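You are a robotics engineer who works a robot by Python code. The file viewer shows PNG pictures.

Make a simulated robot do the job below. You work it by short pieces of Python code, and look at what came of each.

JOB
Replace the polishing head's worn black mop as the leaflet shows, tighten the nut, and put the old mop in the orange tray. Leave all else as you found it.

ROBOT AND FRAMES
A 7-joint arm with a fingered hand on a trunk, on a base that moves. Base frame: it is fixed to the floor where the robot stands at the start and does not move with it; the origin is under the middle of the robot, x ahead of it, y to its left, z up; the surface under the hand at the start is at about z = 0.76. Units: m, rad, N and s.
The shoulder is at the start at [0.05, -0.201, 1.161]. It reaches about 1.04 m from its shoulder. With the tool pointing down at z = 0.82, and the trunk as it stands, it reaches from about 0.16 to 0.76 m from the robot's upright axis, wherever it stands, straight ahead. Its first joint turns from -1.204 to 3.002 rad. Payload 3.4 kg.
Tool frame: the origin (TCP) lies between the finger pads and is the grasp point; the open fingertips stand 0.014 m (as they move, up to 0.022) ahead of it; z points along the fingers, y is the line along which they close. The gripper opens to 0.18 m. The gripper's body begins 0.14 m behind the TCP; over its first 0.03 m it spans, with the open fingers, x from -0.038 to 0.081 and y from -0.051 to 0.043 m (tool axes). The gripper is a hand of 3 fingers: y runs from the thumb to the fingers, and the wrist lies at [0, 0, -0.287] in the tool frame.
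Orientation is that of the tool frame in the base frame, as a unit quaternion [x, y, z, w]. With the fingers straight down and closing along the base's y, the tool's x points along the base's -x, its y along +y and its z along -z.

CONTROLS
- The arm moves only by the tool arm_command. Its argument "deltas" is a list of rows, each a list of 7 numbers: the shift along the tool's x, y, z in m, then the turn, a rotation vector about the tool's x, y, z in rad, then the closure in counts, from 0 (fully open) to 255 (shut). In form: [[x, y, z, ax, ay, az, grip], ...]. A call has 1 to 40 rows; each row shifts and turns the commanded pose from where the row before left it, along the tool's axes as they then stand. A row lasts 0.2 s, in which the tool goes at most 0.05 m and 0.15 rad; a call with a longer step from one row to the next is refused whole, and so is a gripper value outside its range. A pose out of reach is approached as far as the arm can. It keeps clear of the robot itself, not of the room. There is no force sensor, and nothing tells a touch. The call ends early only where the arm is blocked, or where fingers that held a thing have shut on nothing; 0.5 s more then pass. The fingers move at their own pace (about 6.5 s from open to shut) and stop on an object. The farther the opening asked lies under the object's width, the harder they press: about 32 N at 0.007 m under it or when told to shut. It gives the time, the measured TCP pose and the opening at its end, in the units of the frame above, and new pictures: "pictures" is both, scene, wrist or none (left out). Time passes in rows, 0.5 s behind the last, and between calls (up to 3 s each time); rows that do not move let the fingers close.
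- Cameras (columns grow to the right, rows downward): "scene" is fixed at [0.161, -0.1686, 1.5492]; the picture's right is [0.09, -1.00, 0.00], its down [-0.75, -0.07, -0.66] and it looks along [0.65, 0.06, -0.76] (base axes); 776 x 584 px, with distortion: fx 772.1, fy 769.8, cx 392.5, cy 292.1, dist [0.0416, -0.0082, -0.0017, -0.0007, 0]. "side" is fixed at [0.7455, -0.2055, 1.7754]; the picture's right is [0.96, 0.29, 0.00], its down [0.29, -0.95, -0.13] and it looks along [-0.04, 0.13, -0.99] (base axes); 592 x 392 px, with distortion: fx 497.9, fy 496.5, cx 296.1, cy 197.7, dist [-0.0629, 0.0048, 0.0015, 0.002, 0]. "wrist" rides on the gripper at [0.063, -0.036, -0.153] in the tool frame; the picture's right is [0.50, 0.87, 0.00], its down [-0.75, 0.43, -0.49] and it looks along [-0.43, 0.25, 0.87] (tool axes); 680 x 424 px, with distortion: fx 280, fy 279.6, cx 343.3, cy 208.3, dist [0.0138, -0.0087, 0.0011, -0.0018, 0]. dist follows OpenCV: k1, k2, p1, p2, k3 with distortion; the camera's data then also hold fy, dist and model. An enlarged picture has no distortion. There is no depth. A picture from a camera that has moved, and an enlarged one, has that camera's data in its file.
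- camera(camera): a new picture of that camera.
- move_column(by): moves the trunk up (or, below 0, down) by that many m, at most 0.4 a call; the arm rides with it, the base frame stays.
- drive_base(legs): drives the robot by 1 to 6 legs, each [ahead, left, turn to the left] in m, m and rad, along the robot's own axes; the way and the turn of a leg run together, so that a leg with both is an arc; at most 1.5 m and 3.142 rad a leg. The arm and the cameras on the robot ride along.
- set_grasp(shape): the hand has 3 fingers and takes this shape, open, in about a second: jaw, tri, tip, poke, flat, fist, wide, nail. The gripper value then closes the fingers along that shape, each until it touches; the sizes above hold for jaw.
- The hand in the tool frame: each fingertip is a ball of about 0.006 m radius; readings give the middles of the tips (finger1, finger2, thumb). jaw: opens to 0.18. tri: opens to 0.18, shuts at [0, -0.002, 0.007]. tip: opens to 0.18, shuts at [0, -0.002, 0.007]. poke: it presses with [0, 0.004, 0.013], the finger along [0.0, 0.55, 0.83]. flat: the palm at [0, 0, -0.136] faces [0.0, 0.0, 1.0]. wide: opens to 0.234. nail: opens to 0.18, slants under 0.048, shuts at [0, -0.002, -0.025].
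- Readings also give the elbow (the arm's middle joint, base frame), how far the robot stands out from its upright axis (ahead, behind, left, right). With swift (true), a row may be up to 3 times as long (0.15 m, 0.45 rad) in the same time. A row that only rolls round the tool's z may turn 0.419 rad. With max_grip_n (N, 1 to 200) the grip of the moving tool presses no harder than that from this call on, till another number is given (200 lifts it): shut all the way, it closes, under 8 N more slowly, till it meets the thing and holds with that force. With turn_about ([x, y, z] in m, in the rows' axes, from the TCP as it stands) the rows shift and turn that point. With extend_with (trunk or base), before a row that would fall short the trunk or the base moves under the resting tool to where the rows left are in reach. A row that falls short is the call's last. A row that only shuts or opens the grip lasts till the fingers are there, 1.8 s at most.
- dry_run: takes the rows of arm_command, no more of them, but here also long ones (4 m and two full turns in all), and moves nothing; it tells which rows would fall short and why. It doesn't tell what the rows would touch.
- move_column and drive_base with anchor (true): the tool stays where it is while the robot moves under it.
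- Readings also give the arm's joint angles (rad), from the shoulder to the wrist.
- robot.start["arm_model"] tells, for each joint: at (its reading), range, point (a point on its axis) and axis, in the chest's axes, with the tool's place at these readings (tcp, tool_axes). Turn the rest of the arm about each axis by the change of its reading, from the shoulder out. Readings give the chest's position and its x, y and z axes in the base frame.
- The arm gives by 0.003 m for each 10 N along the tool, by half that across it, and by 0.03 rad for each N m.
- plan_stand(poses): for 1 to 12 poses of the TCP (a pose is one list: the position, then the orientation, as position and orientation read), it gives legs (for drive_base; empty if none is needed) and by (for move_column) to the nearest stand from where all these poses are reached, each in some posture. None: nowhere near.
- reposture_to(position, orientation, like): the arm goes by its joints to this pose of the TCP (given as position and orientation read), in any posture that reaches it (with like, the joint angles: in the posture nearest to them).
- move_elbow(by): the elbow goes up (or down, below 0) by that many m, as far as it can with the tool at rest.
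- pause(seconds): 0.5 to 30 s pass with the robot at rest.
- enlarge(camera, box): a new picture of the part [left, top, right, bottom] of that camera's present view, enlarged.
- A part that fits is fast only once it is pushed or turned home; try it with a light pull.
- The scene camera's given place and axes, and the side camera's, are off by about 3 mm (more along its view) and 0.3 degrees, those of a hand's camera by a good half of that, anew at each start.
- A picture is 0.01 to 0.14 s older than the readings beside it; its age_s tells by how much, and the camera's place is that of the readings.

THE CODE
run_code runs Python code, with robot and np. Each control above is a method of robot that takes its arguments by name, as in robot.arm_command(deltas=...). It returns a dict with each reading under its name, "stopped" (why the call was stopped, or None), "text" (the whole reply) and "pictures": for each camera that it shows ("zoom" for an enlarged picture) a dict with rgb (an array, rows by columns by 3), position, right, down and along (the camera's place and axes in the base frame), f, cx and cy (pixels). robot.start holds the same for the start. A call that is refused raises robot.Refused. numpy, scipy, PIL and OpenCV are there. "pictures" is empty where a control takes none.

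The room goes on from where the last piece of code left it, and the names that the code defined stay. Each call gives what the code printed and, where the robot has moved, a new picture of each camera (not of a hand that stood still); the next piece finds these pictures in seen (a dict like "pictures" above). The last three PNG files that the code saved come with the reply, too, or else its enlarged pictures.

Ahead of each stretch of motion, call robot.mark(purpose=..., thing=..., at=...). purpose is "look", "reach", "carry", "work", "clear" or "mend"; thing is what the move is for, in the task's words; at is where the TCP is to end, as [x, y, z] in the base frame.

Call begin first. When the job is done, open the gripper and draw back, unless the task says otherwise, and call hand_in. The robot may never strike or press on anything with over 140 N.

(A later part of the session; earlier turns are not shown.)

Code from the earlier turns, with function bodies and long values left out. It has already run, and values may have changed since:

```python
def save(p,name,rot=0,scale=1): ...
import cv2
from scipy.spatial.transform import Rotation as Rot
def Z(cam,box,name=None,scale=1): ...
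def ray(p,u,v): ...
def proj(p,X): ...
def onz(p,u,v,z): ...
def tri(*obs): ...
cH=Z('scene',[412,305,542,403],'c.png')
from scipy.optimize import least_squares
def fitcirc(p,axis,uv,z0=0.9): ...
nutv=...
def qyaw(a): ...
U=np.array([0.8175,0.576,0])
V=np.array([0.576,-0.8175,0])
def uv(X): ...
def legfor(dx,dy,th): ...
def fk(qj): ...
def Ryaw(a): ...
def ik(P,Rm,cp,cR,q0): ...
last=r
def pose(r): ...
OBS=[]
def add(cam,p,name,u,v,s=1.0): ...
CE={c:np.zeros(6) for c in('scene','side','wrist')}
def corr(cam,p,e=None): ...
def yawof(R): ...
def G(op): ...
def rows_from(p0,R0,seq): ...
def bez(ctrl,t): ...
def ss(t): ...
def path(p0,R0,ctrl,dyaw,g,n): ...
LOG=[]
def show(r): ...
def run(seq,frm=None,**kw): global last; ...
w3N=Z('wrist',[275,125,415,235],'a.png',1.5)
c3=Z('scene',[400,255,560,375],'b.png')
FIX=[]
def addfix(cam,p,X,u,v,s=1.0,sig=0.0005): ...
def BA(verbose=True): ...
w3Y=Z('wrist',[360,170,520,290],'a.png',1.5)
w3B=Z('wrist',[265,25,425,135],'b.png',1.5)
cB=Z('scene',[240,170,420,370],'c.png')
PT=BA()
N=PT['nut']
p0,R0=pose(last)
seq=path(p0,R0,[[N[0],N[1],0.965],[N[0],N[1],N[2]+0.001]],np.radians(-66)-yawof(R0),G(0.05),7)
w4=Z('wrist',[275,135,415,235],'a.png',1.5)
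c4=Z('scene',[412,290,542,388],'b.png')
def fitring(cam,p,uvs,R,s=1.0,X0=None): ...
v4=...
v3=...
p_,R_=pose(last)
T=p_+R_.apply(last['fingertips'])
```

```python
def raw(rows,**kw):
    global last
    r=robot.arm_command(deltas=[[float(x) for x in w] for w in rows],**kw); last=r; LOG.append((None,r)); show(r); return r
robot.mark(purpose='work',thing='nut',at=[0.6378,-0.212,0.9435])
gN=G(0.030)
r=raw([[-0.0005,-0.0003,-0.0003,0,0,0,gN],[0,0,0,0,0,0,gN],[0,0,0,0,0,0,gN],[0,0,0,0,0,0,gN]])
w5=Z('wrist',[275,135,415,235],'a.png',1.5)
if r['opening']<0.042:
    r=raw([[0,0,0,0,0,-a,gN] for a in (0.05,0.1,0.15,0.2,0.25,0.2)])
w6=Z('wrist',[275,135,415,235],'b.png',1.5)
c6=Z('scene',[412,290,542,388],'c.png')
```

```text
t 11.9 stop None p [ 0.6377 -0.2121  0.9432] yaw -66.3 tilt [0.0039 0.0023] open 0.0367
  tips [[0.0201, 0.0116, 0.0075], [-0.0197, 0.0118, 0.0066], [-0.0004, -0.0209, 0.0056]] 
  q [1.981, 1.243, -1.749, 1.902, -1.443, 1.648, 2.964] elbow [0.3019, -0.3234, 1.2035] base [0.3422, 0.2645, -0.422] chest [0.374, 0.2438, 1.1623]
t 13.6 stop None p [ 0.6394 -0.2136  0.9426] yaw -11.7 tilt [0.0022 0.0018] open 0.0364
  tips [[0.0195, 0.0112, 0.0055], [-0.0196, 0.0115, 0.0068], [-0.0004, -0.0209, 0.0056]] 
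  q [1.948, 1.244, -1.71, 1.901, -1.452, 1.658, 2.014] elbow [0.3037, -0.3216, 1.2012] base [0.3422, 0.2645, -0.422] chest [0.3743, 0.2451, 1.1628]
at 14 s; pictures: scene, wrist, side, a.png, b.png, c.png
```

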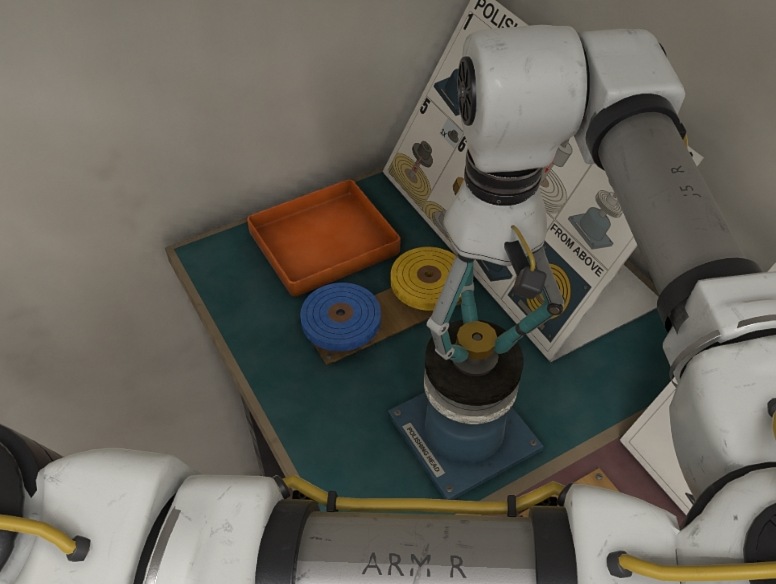

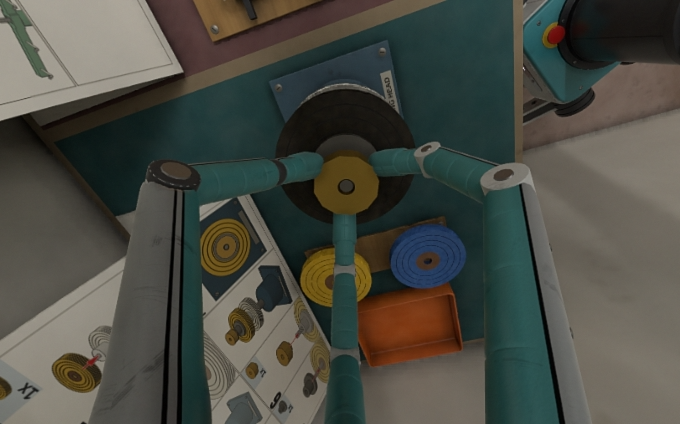

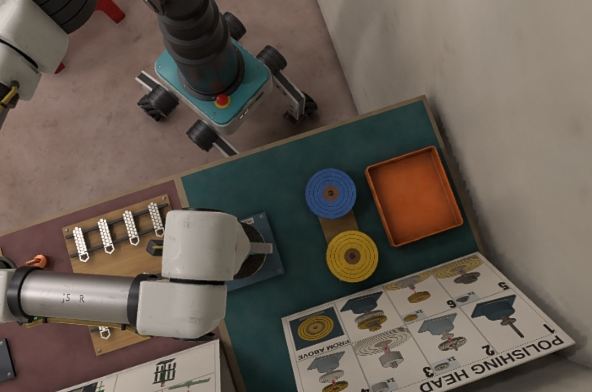

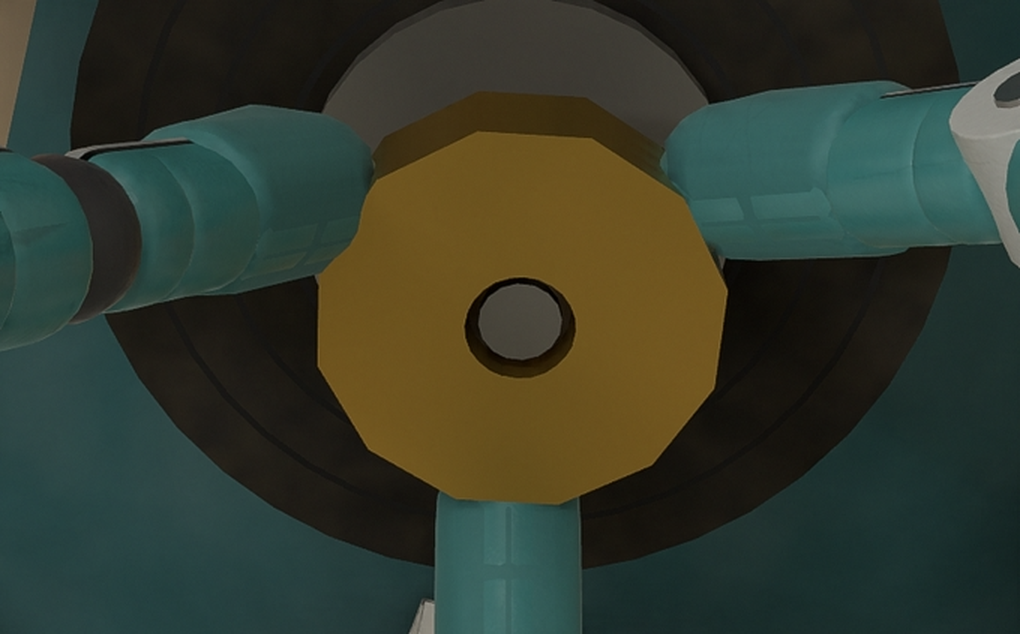

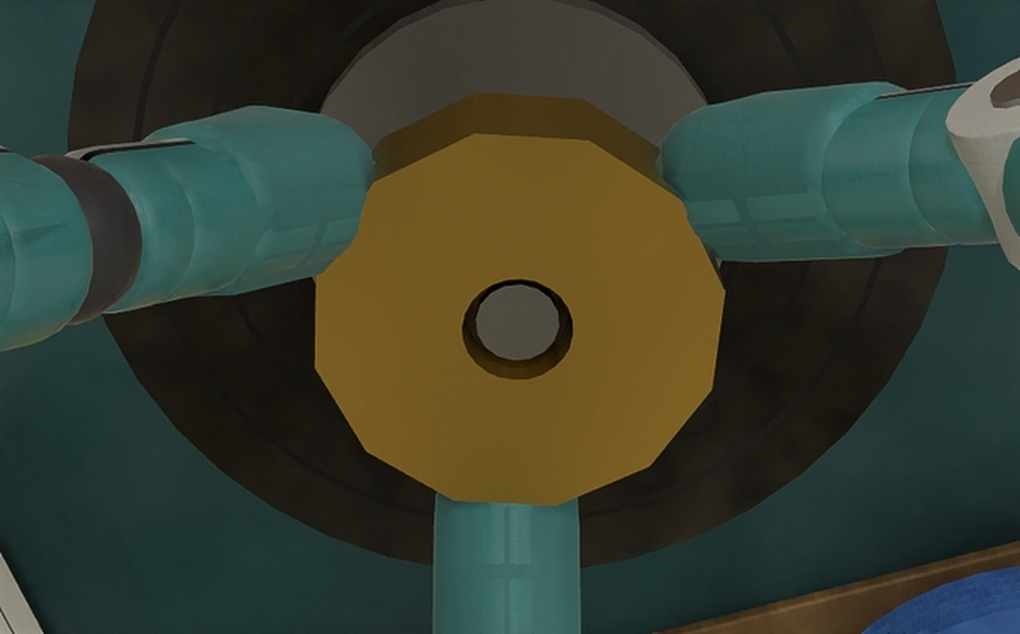

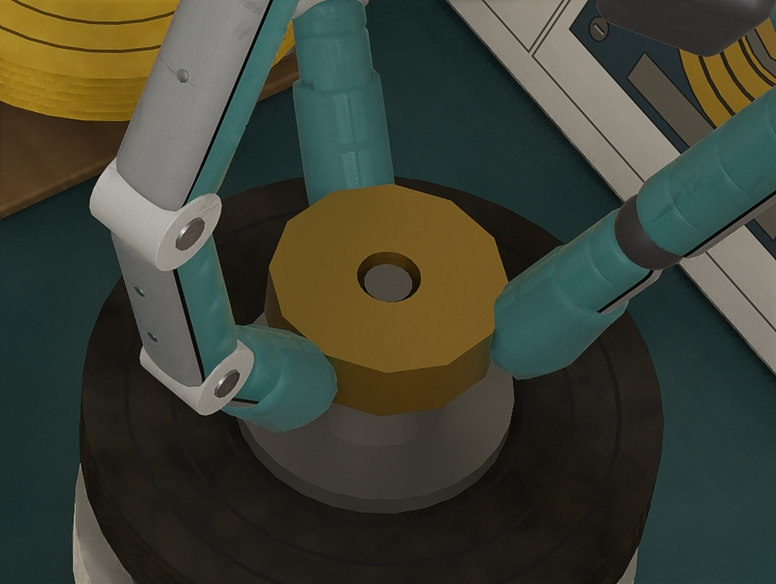

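```python
def prof(A,mx=0.41):
    n=int(np.ceil((abs(A)-mx)/mx)); w=np.r_[0.5,np.ones(n),0.5]; return A*w/w.sum()
PITCH=0.0015
def stroke(A,g,pitch=PITCH): return [[0,0,a*pitch/(2*np.pi),0,0,a,g] for a in prof(A)]
try:
    r=raw(stroke(-(np.radians(330)-0.95),gN))
except robot.Refused as e: print('refused',e)
w7=Z('wrist',[275,135,415,235],'a.png',1.5)
c7=Z('scene',[412,290,542,388],'b.png')
print([l for l in last['text'].split('\n') if 'allow' in l])
```

```text
t 16.7 stop None p [ 0.6384 -0.2117  0.9425] yaw -96.3 tilt [0.0043 0.0012] open 0.0363
  tips [[0.0195, 0.0112, 0.0055], [-0.0196, 0.0115, 0.0068], [-0.0004, -0.0209, 0.0056]] 
  q [1.904, 1.246, -1.655, 1.901, -1.457, 1.676, -2.791] elbow [0.3029, -0.3246, 1.194] base [0.3422, 0.2645, -0.422] chest [0.3743, 0.2459, 1.1628]
["joints allow a turn about the tool's z of: [5.76, -0.175]"]
at 17 s; pictures: scene, wrist, side, a.png, b.png
```

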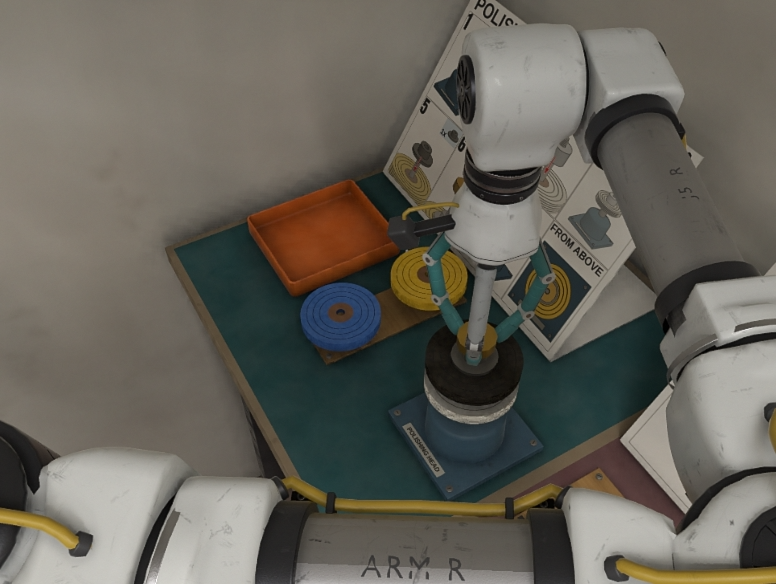

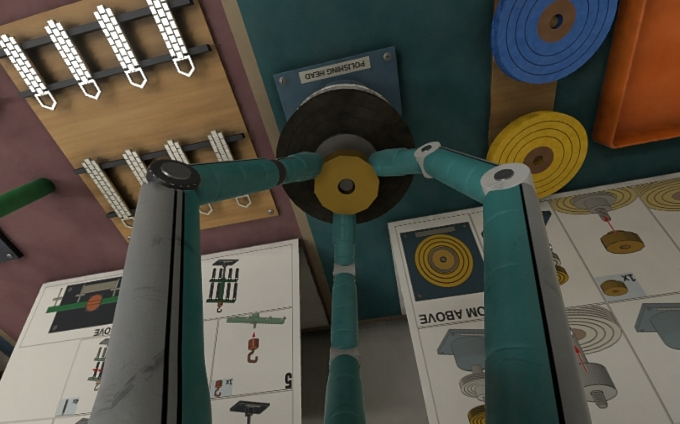

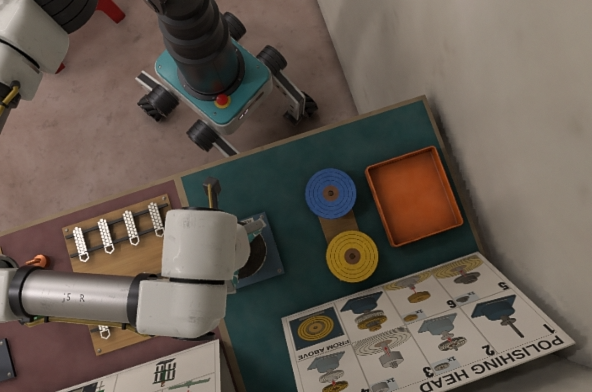

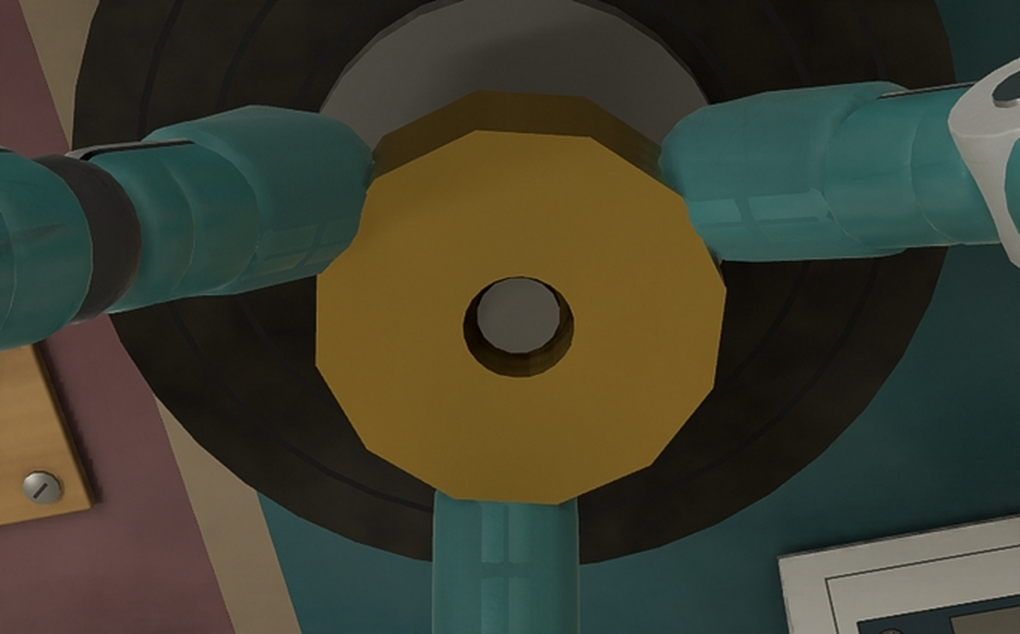

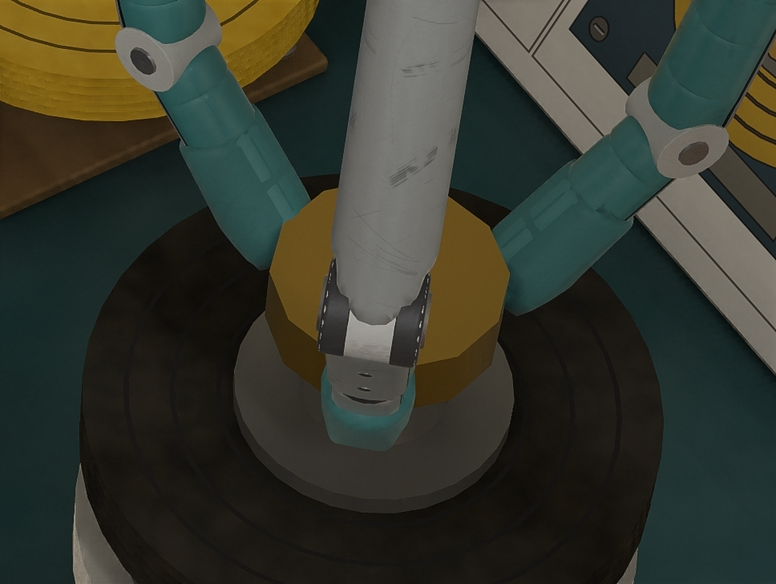

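```python
from scipy.ndimage import map_coordinates, gaussian_filter
def edge_pts(p,c,r0,r1,angs,sign,chan=None,sm=1.0):
    im=p['rgb'].astype(float); g=gaussian_filter(im[...,0]-im[...,2] if chan is None else chan(im),sm)
    out=[]; rs=np.arange(r0,r1,0.25)
    for a in angs:
        d=np.array([np.cos(a),np.sin(a)]); pr=map_coordinates(g,[c[1]+rs*d[1],c[0]+rs*d[0]],order=1,mode='nearest')
        gr=gaussian_filter(np.gradient(pr),2)*sign; out.append(c+rs[np.argmax(gr)]*d)
    return np.array(out)
def ell(P_):
    P_=np.array(P_,np.float32)
    for _ in range(4):
        (cx,cy),(a,b),t=cv2.fitEllipse(P_); t_=np.radians(t); d=(P_-[cx,cy])@np.array([[np.cos(t_),-np.sin(t_)],[np.sin(t_),np.cos(t_)]])
        e=np.abs(np.hypot(d[:,0]/a*2,d[:,1]/b*2)-1)*(a+b)/4; P_=P_[e<max(0.7,2.5*np.median(e))]
    return np.array([cx,cy,a/2,b/2,len(P_)])
AN=np.linspace(0,2*np.pi,72,endpoint=False)
def nuthole(p,c=(345,218)): return ell(edge_pts(p,np.array(c,float),22,52,AN,1))
for p in (w4,w5,w6,w7): print(nuthole(p))
def nutrise(p):
    # upper right rim of the nut in the scene enlargement
    g=gaussian_filter(p['rgb'][...,0].astype(float)-p['rgb'][...,2],1); vs=[]
    for u in range(458,478,2):
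        gr=np.gradient(g[120:240,u]); i=np.argmax(gr); w=gr[i-2:i+3]; vs.append(120+(np.arange(i-2,i+3)@w)/w.sum())
    return np.mean(vs)
print(nutrise(c4),nutrise(c7), proj(corr('scene',c7),[N+[0.013,-0.013,0],N+[0.013,-0.013,0.01]]))
gO=G(0.05); A=np.radians(330)
def cycle(sign,dz=0.0,dxy=(0,0),g=gN,A_=A):
    back=[[0,0,0,0,0,a,gO] for a in prof(-sign*A_)]
    back[0][0],back[0][1]=dxy
    for w in back: w[2]=dz/len(back)
    return [[0,0,0,0,0,0,gO]]+back+[[0,0,0,0,0,0,g]]*2+stroke(sign*A_,g)
nst=1
for k in range(3):
    r=raw(cycle(-1)); nst+=1
    w8=Z('wrist',[275,135,415,235],'a.png',1.5); c8=Z('scene',[412,290,542,388],'b.png')
    h=nuthole(w8); print(nst,h,'rise px',nutrise(c4)-nutrise(c8))
    if r['stopped'] or np.hypot(h[0]-345,h[1]-218)>7: break
```

```text
[340.841  220.6548  33.2488  36.7957  72.    ]
[346.326  218.3582  33.4178  36.8997  72.    ]
[344.6219 219.4598  33.3338  36.8834  65.    ]
[345.3075 217.8232  33.5643  36.8848  72.    ]
215.3473937362465 209.62012922851545 [[466.5304 223.0774]
 [472.4124 185.8934]]
t 26.1 stop None p [ 0.6382 -0.2119  0.9444] yaw -96.3 tilt [ 0.007  -0.0018] open 0.0374
  tips [[0.0195, 0.0112, 0.0055], [-0.0199, 0.0118, 0.0059], [-0.0005, -0.0214, 0.0047]] 
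  q [1.911, 1.25, -1.658, 1.902, -1.456, 1.674, -2.791] elbow [0.2995, -0.3227, 1.1938] base [0.3422, 0.2645, -0.422] chest [0.3741, 0.2459, 1.1621]
2 [346.8036 218.0768  33.6071  37.035   72.    ] rise px 11.628949877137643
t 35.5 stop None p [ 0.6371 -0.2115  0.9463] yaw -96.5 tilt [ 0.0068 -0.0046] open 0.0393
  tips [[0.0191, 0.0106, 0.0061], [-0.0203, 0.0111, 0.006], [-0.0005, -0.0214, 0.0047]] 
  q [1.908, 1.25, -1.648, 1.904, -1.456, 1.681, -2.787] elbow [0.2995, -0.3227, 1.1938] base [0.3422, 0.2645, -0.422] chest [0.3744, 0.2463, 1.1619]
3 [343.7616 219.3835  33.4684  36.8652  72.    ] rise px 17.38720995494623
t 44.9 stop None p [ 0.6382 -0.2118  0.9486] yaw -96.2 tilt [ 0.0027 -0.003 ] open 0.0363
  tips [[0.0199, 0.0108, 0.0062], [-0.0196, 0.011, 0.007], [0.0006, -0.0217, 0.0058]] 
  q [1.892, 1.248, -1.627, 1.901, -1.457, 1.689, -2.794] elbow [0.3002, -0.3241, 1.1941] base [0.3422, 0.2645, -0.422] chest [0.3741, 0.2462, 1.1621]
4 [345.3485 215.035   33.5825  36.8654  72.    ] rise px 23.178736770757496
at 45 s; pictures: scene, wrist, side, a.png, b.png
```

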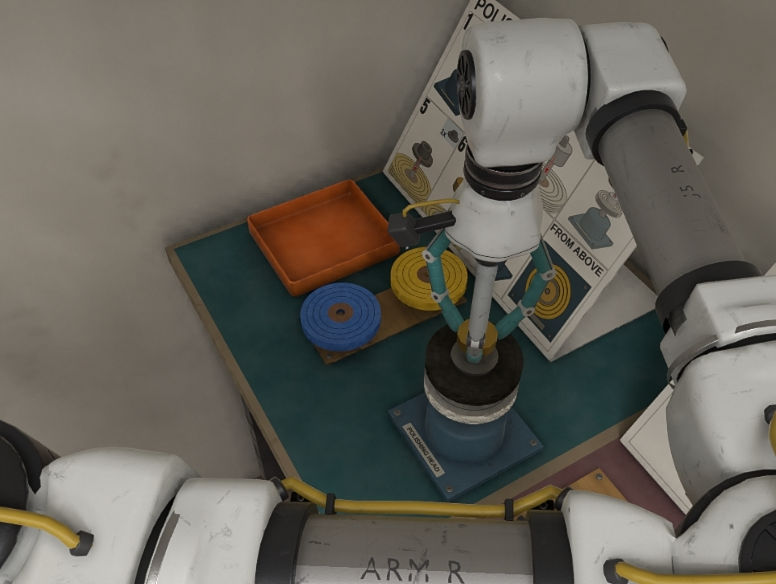

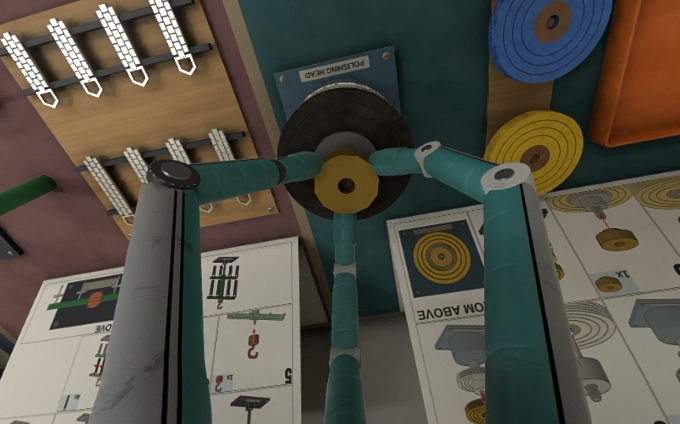

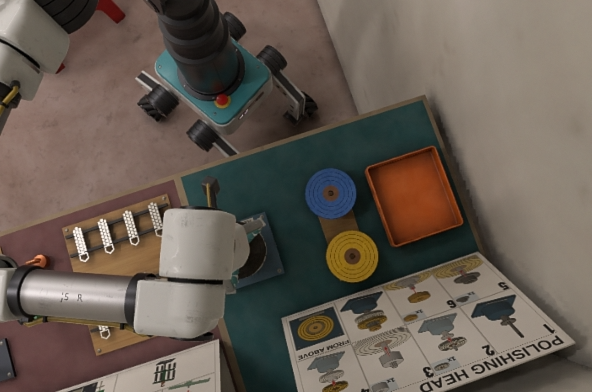

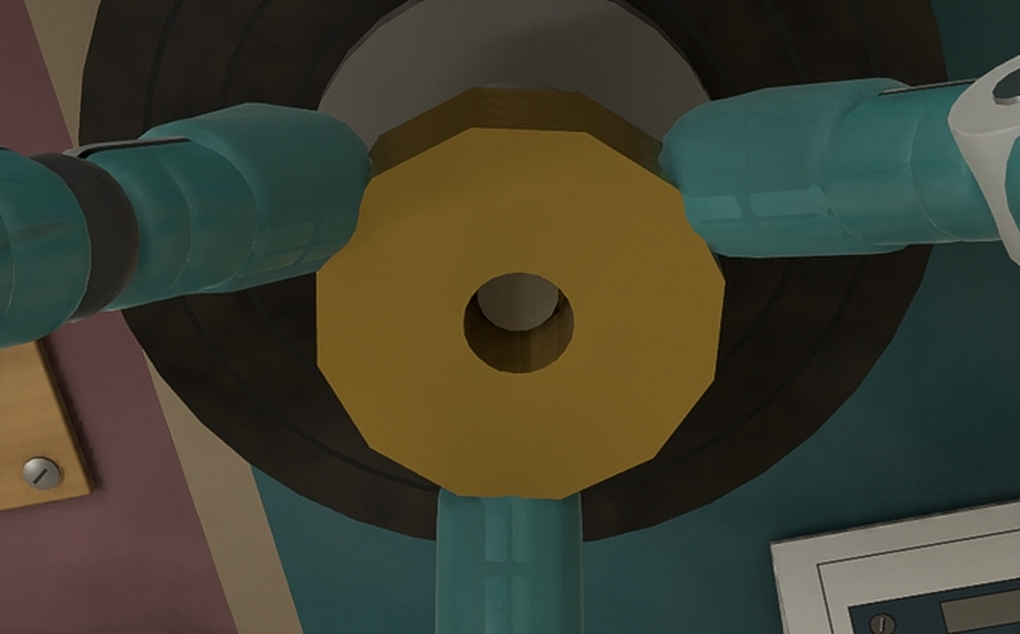

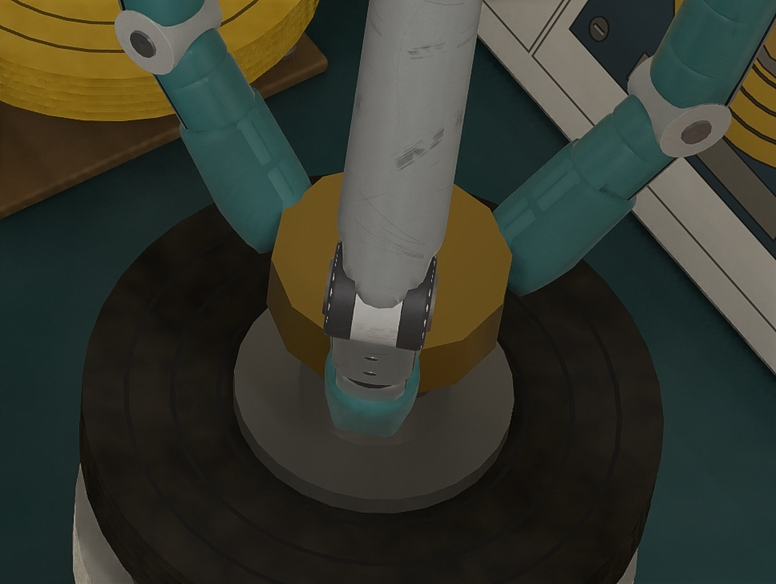

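```python
prev=nutrise(c4)-nutrise(c8)
for k in range(4):
    r=raw(cycle(-1)); nst+=1
    w8=Z('wrist',[275,135,415,235],'a.png',1.5); c8=Z('scene',[412,290,542,388],'b.png')
    h=nuthole(w8); now=nutrise(c4)-nutrise(c8); print(nst,h,'rise px',now,now-prev)
    bad=abs(now-prev-5.8)>1.2; prev=now
    if bad or r['stopped'] or np.hypot(h[0]-345,h[1]-218)>8: break
```

```text
t 54.3 stop None p [ 0.6368 -0.2128  0.9498] yaw -96.3 tilt [0.0071 0.001 ] open 0.0378
  tips [[0.0201, 0.0122, 0.0057], [-0.0203, 0.0118, 0.0063], [0.0003, -0.0198, 0.0052]] 
  q [1.89, 1.246, -1.618, 1.899, -1.454, 1.696, -2.791] elbow [0.3002, -0.3241, 1.1941] base [0.3422, 0.2645, -0.422] chest [0.3743, 0.2459, 1.1618]
5 [348.4567 218.9702  33.2625  36.9029  72.    ] rise px 29.701612414966604 6.522875644209108
t 63.6 stop None p [ 0.6379 -0.2133  0.952 ] yaw -96.1 tilt [0.003  0.0027] open 0.0378
  tips [[0.0201, 0.0122, 0.0057], [-0.0186, 0.0124, 0.0055], [0.0003, -0.0198, 0.0052]] 
  q [1.88, 1.243, -1.606, 1.897, -1.457, 1.703, -2.793] elbow [0.3024, -0.324, 1.1921] base [0.3422, 0.2645, -0.422] chest [0.3748, 0.245, 1.1633]
6 [345.107  215.3074  33.1137  36.7842  72.    ] rise px 31.675057460643757 1.9734450456771526
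at 64 s; pictures: scene, wrist, side, a.png, b.png
```

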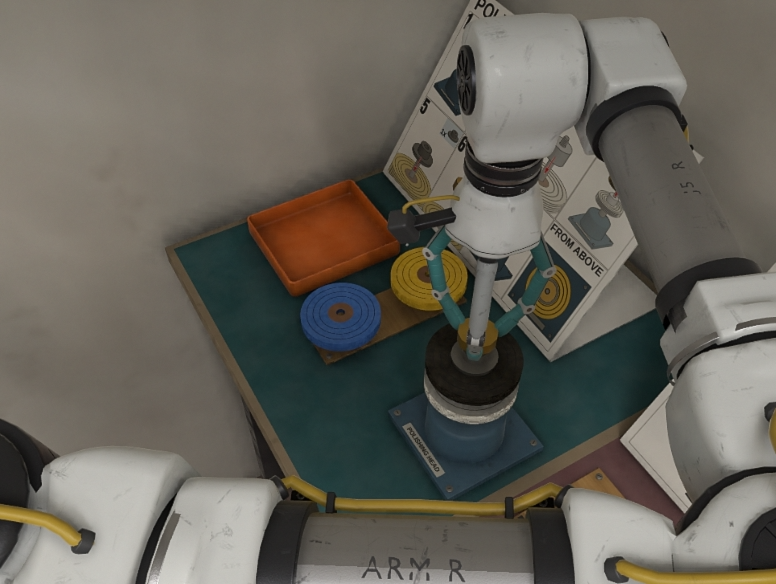

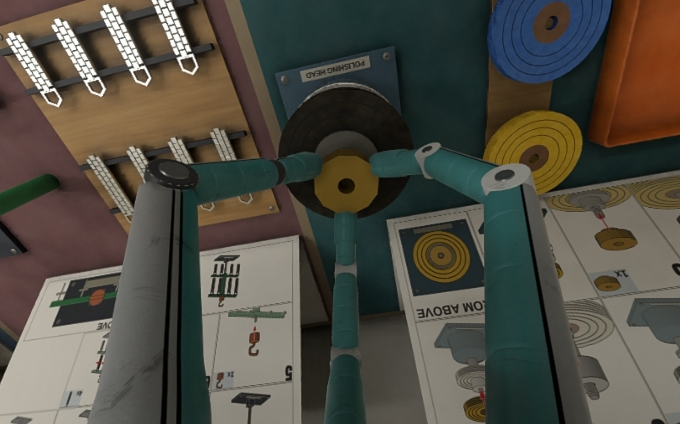

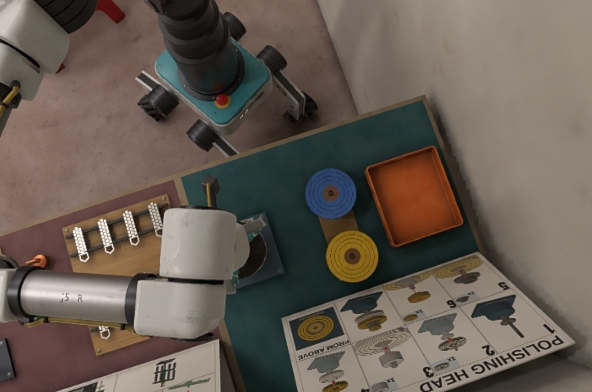

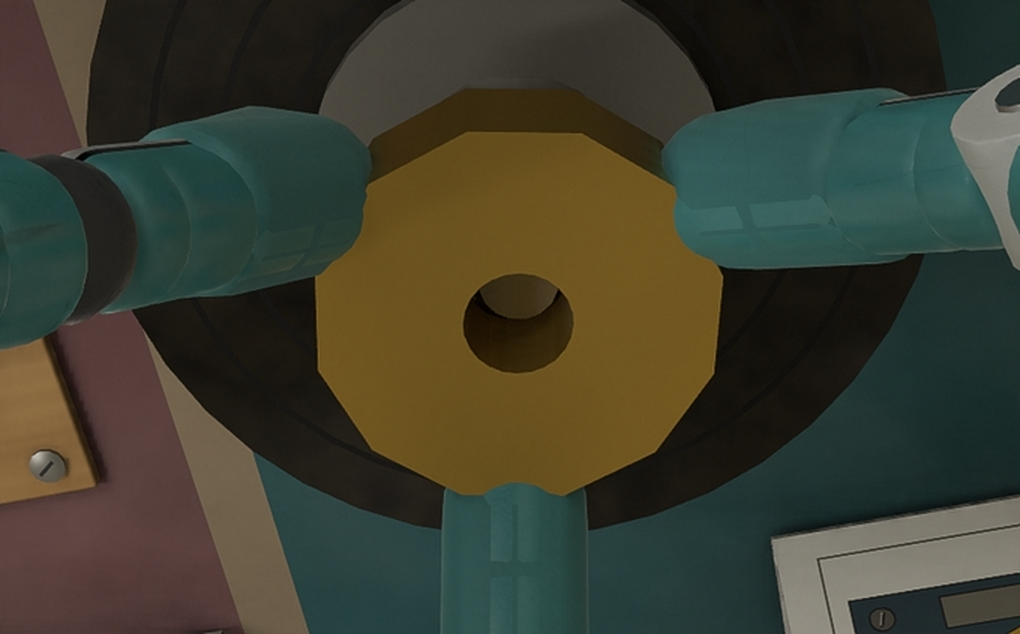

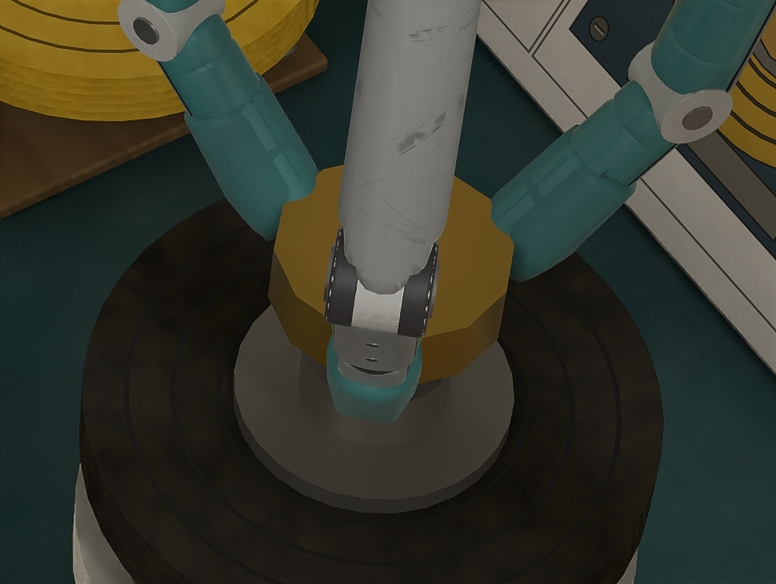

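```python
c9=Z('scene',[447,310,507,370],'a.png')
w9=Z('wrist',[325,165,365,200],'b.png')
qC=corr('scene',c8); axC=onz(corr('scene',c4),389,277.5,N[2]); print(axC)
for nm,vv in [('0',[(440,195),(488,229),(509,278),(498,326),(458,361)]),('4',[(497,210),(512,258),(497,305),(453,338),(314,181),(278,220),(272,268),(295,315)]),('6',[(490,199),(513,246),(505,295),(467,329),(283,203),(272,251),(291,299)])]:
    print(nm,fitcirc(qC,axC,vv))
```

```text
[ 0.6391 -0.2132  0.9413]
0 (array([0.9415, 0.0201]), np.float64(0.00010210093133524584))
4 (array([0.9475, 0.0201]), np.float64(0.0010240809252624328))
6 (array([0.949 , 0.0201]), np.float64(0.00029238668764392656))
at 64 s; pictures: a.png, b.png
```

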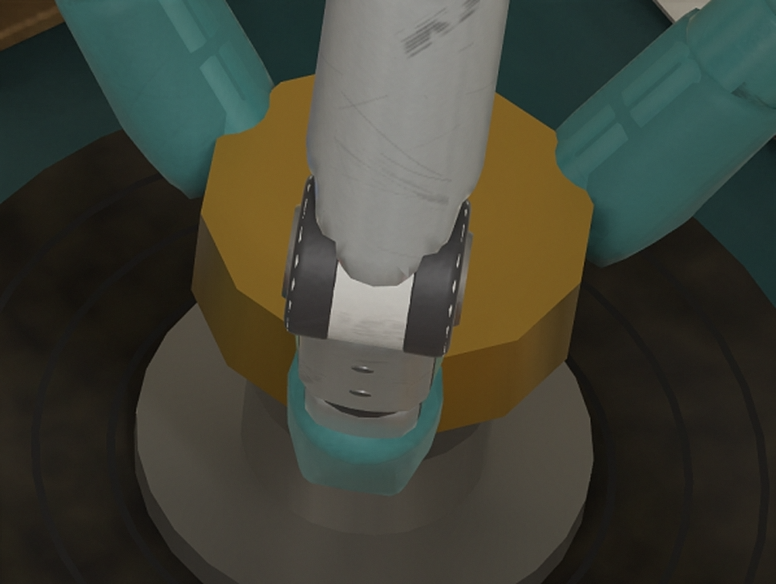

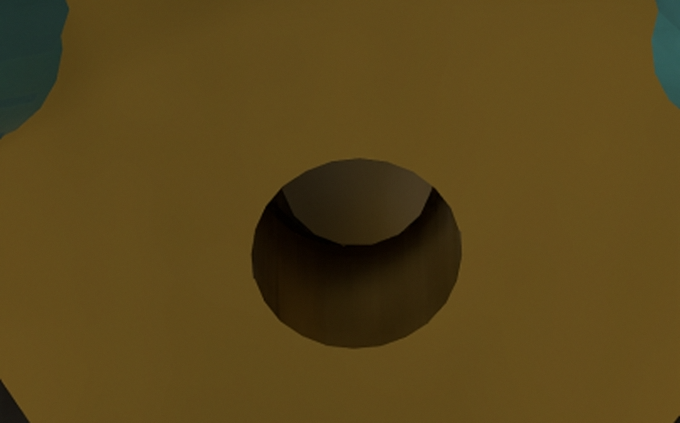

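```python
r=raw([[0,0,-0.00125,0,0,-0.03,gN]]*2)
w8=Z('wrist',[275,135,415,235],'a.png',1.5); c8=Z('scene',[412,290,542,388],'b.png')
h=nuthole(w8); now=nutrise(c4)-nutrise(c8); print(nst,h,'rise px',now,now-prev)
```

```text
t 64.5 stop None p [ 0.6392 -0.2114  0.9534] yaw -92.8 tilt [0.0085 0.0026] open 0.0378
  tips [[0.0201, 0.0122, 0.0057], [-0.0186, 0.0124, 0.0055], [0.0003, -0.0198, 0.0052]] 
  q [1.878, 1.241, -1.6, 1.892, -1.454, 1.709, -2.85] elbow [0.3069, -0.3219, 1.1904] base [0.3422, 0.2645, -0.422] chest [0.3747, 0.2448, 1.1633]
6 [344.7232 215.2321  33.1136  36.77    72.    ] rise px -3.3951794120256977 -35.070236872669454
at 65 s; pictures: scene, wrist, side, a.png, b.png
```

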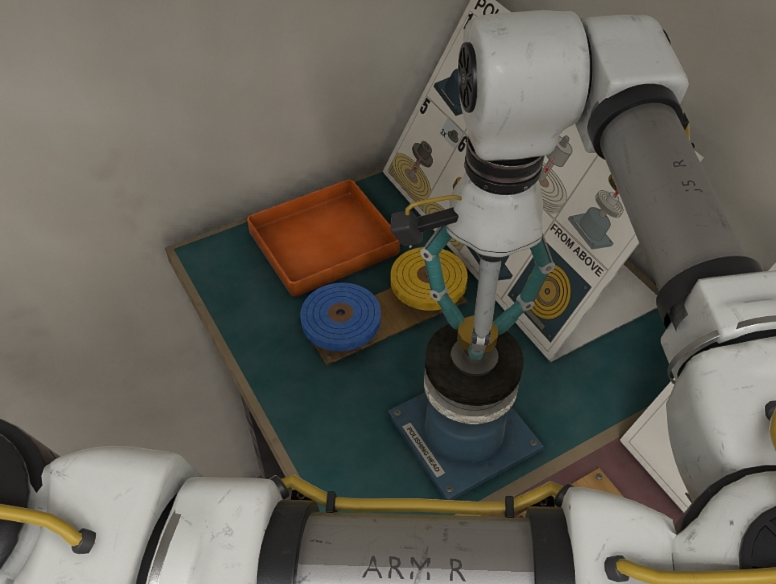

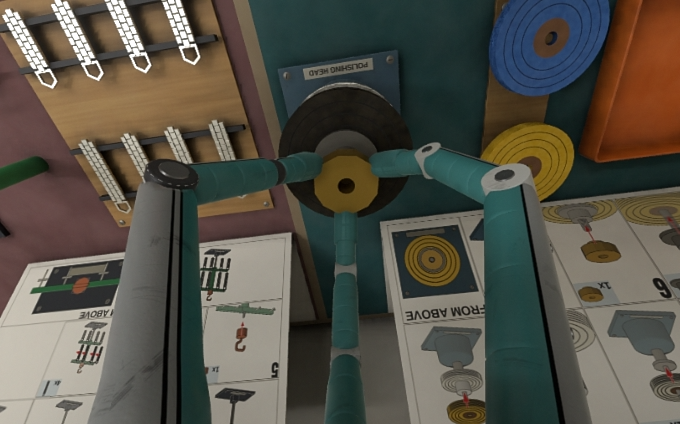

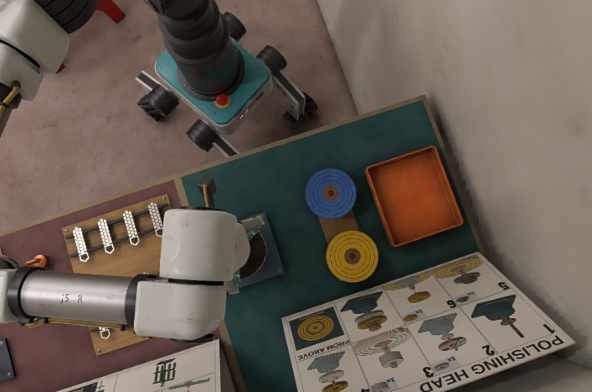

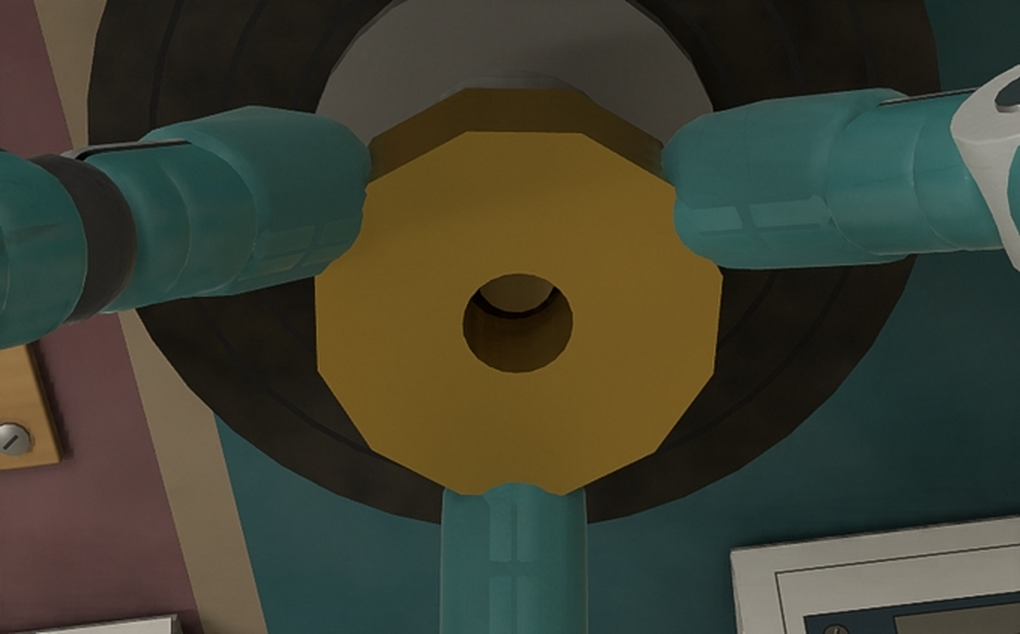

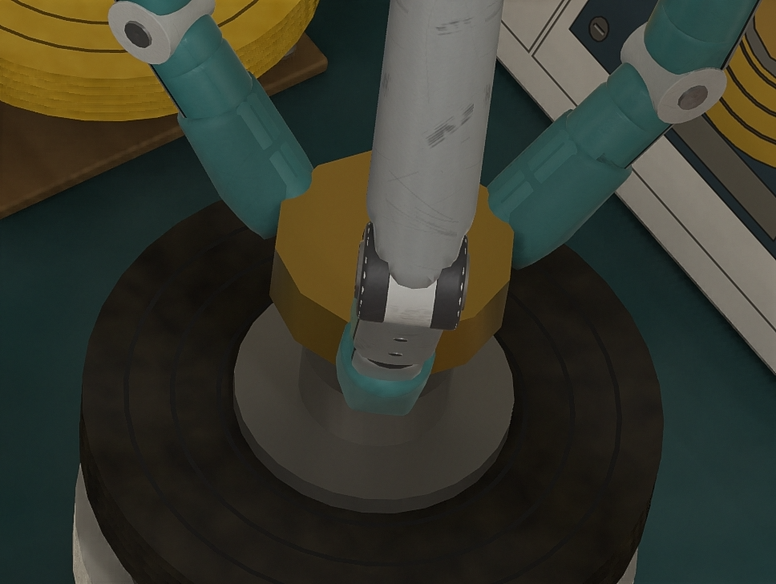

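```python
cmd=[np.array([0.638,-0.2122,0.9535]),Rot.from_rotvec([0.005,0.0005,0])*Ryaw(np.radians(-92.85))]
def integrate(rows):
    for w in rows:
        cmd[0]=cmd[0]+cmd[1].apply(w[:3]); cmd[1]=cmd[1]*Rot.from_rotvec(w[3:6])
def raw(rows,**kw):
    global last
    r=robot.arm_command(deltas=[[float(x) for x in w] for w in rows],**kw); last=r; integrate(rows); show(r)
    p,R=pose(r); e=np.r_[p-cmd[0],(R*cmd[1].inv()).as_rotvec()]; LOG.append((e,r)); print('  cmd',cmd[0],'read-cmd',e)
    if r['stopped']: print(r['text'])
    return r
def run(seq,**kw): return raw(rows_from(cmd[0],cmd[1],seq),**kw)
def poly(wps,g,yaw=None,vmax=0.035,acc=0.007,rad=0.03,v0=0.002,yspan=(0.1,0.9),start=None):
    # rounded polyline from the commanded pose, with a smooth speed profile; g: value or function of (fraction, point)
    p0,R0=cmd if start is None else start
    W=[np.array(p0)]+[np.array(w,float) for w in wps]; Pp=[W[0]]
    rads=rad if np.ndim(rad) else [rad]*len(W)
    for i in range(1,len(W)-1):
        a,b=W[i-1]-W[i],W[i+1]-W[i]; la,lb=np.linalg.norm(a),np.linalg.norm(b)
        ra=min(rads[i-1],la*(1 if i==1 else .5)); rb=min(rads[i-1],lb*(1 if i==len(W)-2 else .5))
        Pp+=[bez([W[i]+a/la*ra,W[i],W[i]+b/lb*rb],t) for t in np.linspace(0,1,15)]
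    Pp=np.array(Pp+[W[-1]]); S=np.r_[0,np.cumsum(np.linalg.norm(np.diff(Pp,axis=0),axis=1))]; L=S[-1]
    n=1
    while True:
        k=np.arange(n); v=np.minimum(vmax,v0+acc*np.minimum(k,n-1-k))
        if v.sum()>=L: break
        n+=1
    s_=np.cumsum(v)/v.sum()*L
    y0=yawof(R0); tilt=(R0*Ryaw(y0).inv()).as_rotvec(); dy=0 if yaw is None else (np.radians(yaw)-y0+np.pi)%(2*np.pi)-np.pi
    seq=[]
    for i,x in enumerate(s_):
        f=x/L; t=np.clip((f-yspan[0])/(yspan[1]-yspan[0]),0,1); p=np.array([np.interp(x,S,Pp[:,j]) for j in range(3)])
        seq.append((p,Rot.from_rotvec(tilt*(1-t))*Ryaw(y0+dy*t),g(f,p) if callable(g) else g))
    return seq
def dry(seq): print(len(seq),robot.dry_run(deltas=rows_from(cmd[0],cmd[1],seq))['text'])
PN=0.51*U+0.40*V; PF=0.42*U+0.397*V; print(PN,PF)
seq=poly([[cmd[0][0],cmd[0][1],0.995],[PN[0],PN[1],0.96],[PN[0],PN[1],0.79]],gN,rad=[0.022,0.07])
dry(seq)
robot.mark(purpose='carry',thing='nut',at=[float(PN[0]),float(PN[1]),0.778])
r=run(seq)
w10=Z('wrist',[275,135,415,235],'a.png',1.5); c10=Z('scene',[412,290,542,388],'b.png'); s10=Z('side',[190,205,300,295],'c.png',1.5)
```

```text
[ 0.6473 -0.0332  0.    ] [ 0.572  -0.0826  0.    ]
16 every row is in reach
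fingertips at the last pose, as now bent (base frame): [[0.661, -0.015, 0.784], [0.659, -0.053, 0.784], [0.627, -0.033, 0.785]]
t 68.1 stop None p [ 0.6488 -0.0326  0.7909] yaw -92.8 tilt [ 0.0041 -0.0043] open 0.0379
  tips [[0.0201, 0.0122, 0.0057], [-0.0186, 0.0124, 0.0055], [-0.0011, -0.0222, 0.0045]] 
  q [1.667, 0.911, -1.794, 2.133, -1.702, 1.379, -2.274] elbow [0.4314, -0.3061, 1.1503] base [0.3422, 0.2645, -0.422] chest [0.3743, 0.2471, 1.1624]
  cmd [ 0.6473 -0.0332  0.79  ] read-cmd [ 0.0015  0.0006  0.0009  0.0041 -0.0043  0.0017]
at 68 s; pictures: scene, wrist, side, a.png, b.png, c.png
```

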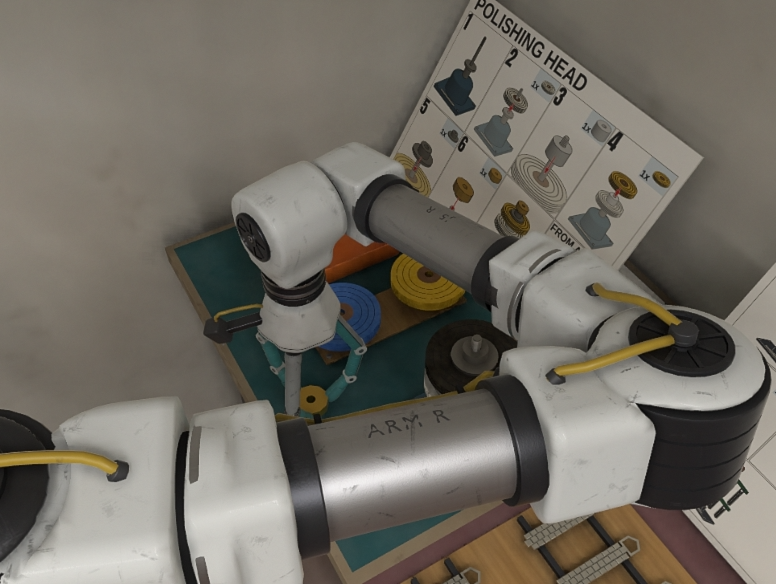

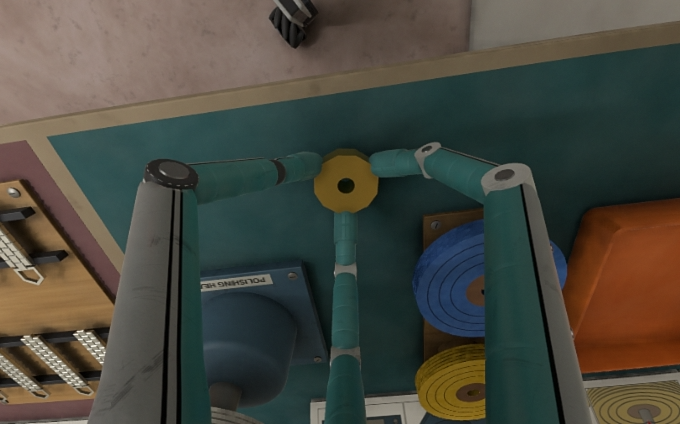

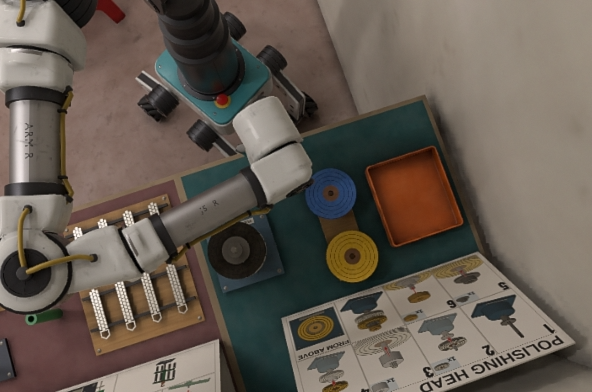

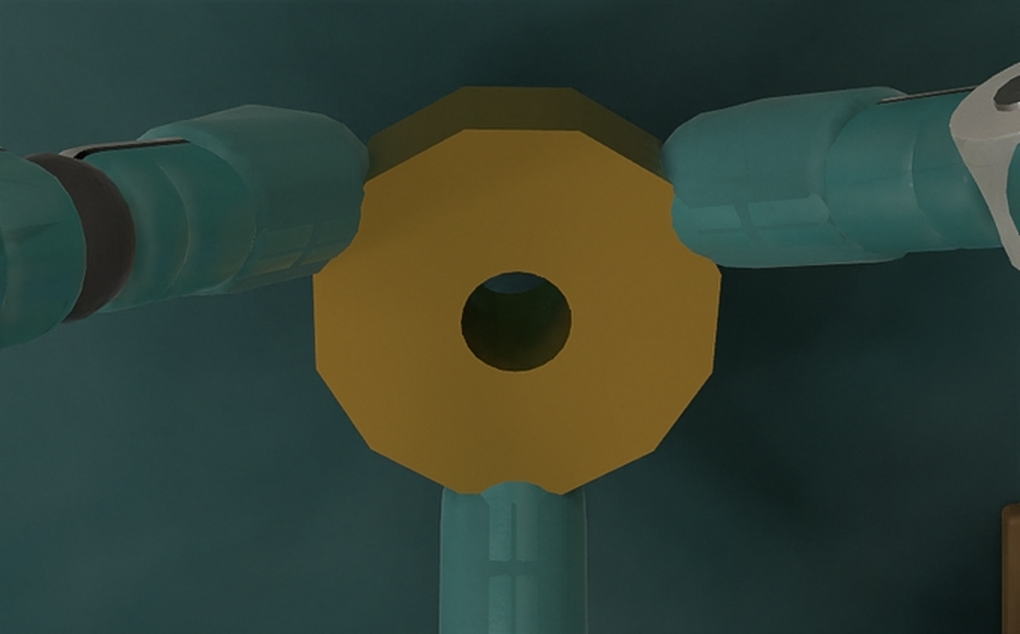

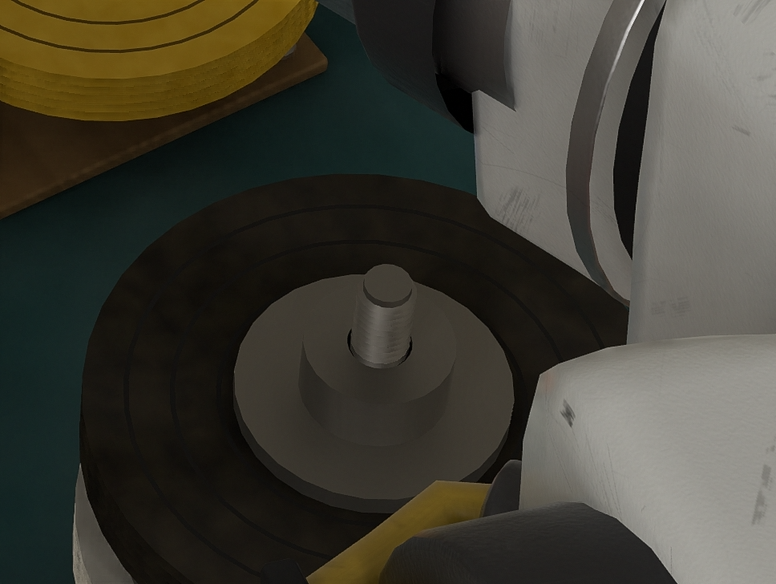

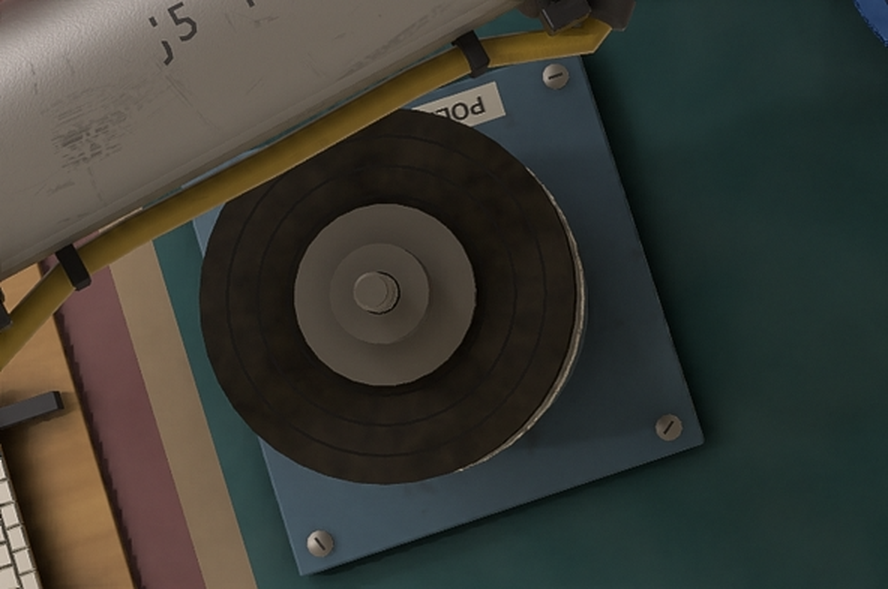

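```python
qC=corr('scene',c10)
print('hub top hole',fitcirc(qC,axC,[(348,342),(412,344),(380,369)]))
print('hub top',fitcirc(qC,axC,[(302,342),(456,344),(378,403)]))
print('hub bot',fitcirc(qC,axC,[(299,387),(452,388),(376,447)]))
print('flange top',fitcirc(qC,axC,[(234,380),(514,390),(378,500)]))
print('flange bot',fitcirc(qC,axC,[(378,513),(300,493),(460,489),(505,441)]))
print('spindle top',fitcirc(qC,axC,[(364,283),(412,283),(388,264),(388,302)]))
w11=Z('wrist',[10,110,110,172],'a.png'); s11=Z('side',[165,165,205,192],'b.png'); c11=Z('scene',[325,545,377,584],'c.png')
v10=[(464,129),(579,131),(721,274),(712,372),(654,450),(562,494),(459,493),(371,448),(316,370),(314,275),(365,183)]
p_,R_=pose(last); print('nut in tool',R_.inv().apply(fitring('wrist',w10,v10,0.0201,1.5,X0=p_)[0]-p_))
```

```text
hub top hole (array([0.8793, 0.0319]), np.float64(0.00422844084232309))
hub top (array([0.8565, 0.0475]), np.float64(0.010591881409364415))
hub bot (array([0.9114, 0.0132]), np.float64(0.00022484959926393627))
flange top (array([0.9111, 0.0241]), np.float64(2.0270564739716113e-05))
flange bot (array([0.907 , 0.0237]), np.float64(0.0004650523119838143))
spindle top (array([0.9398, 0.004 ]), np.float64(4.06353339949669e-05))
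nut in tool [-0.0014 -0.0013  0.0033]
at 68 s; pictures: a.png, b.png, c.png
```

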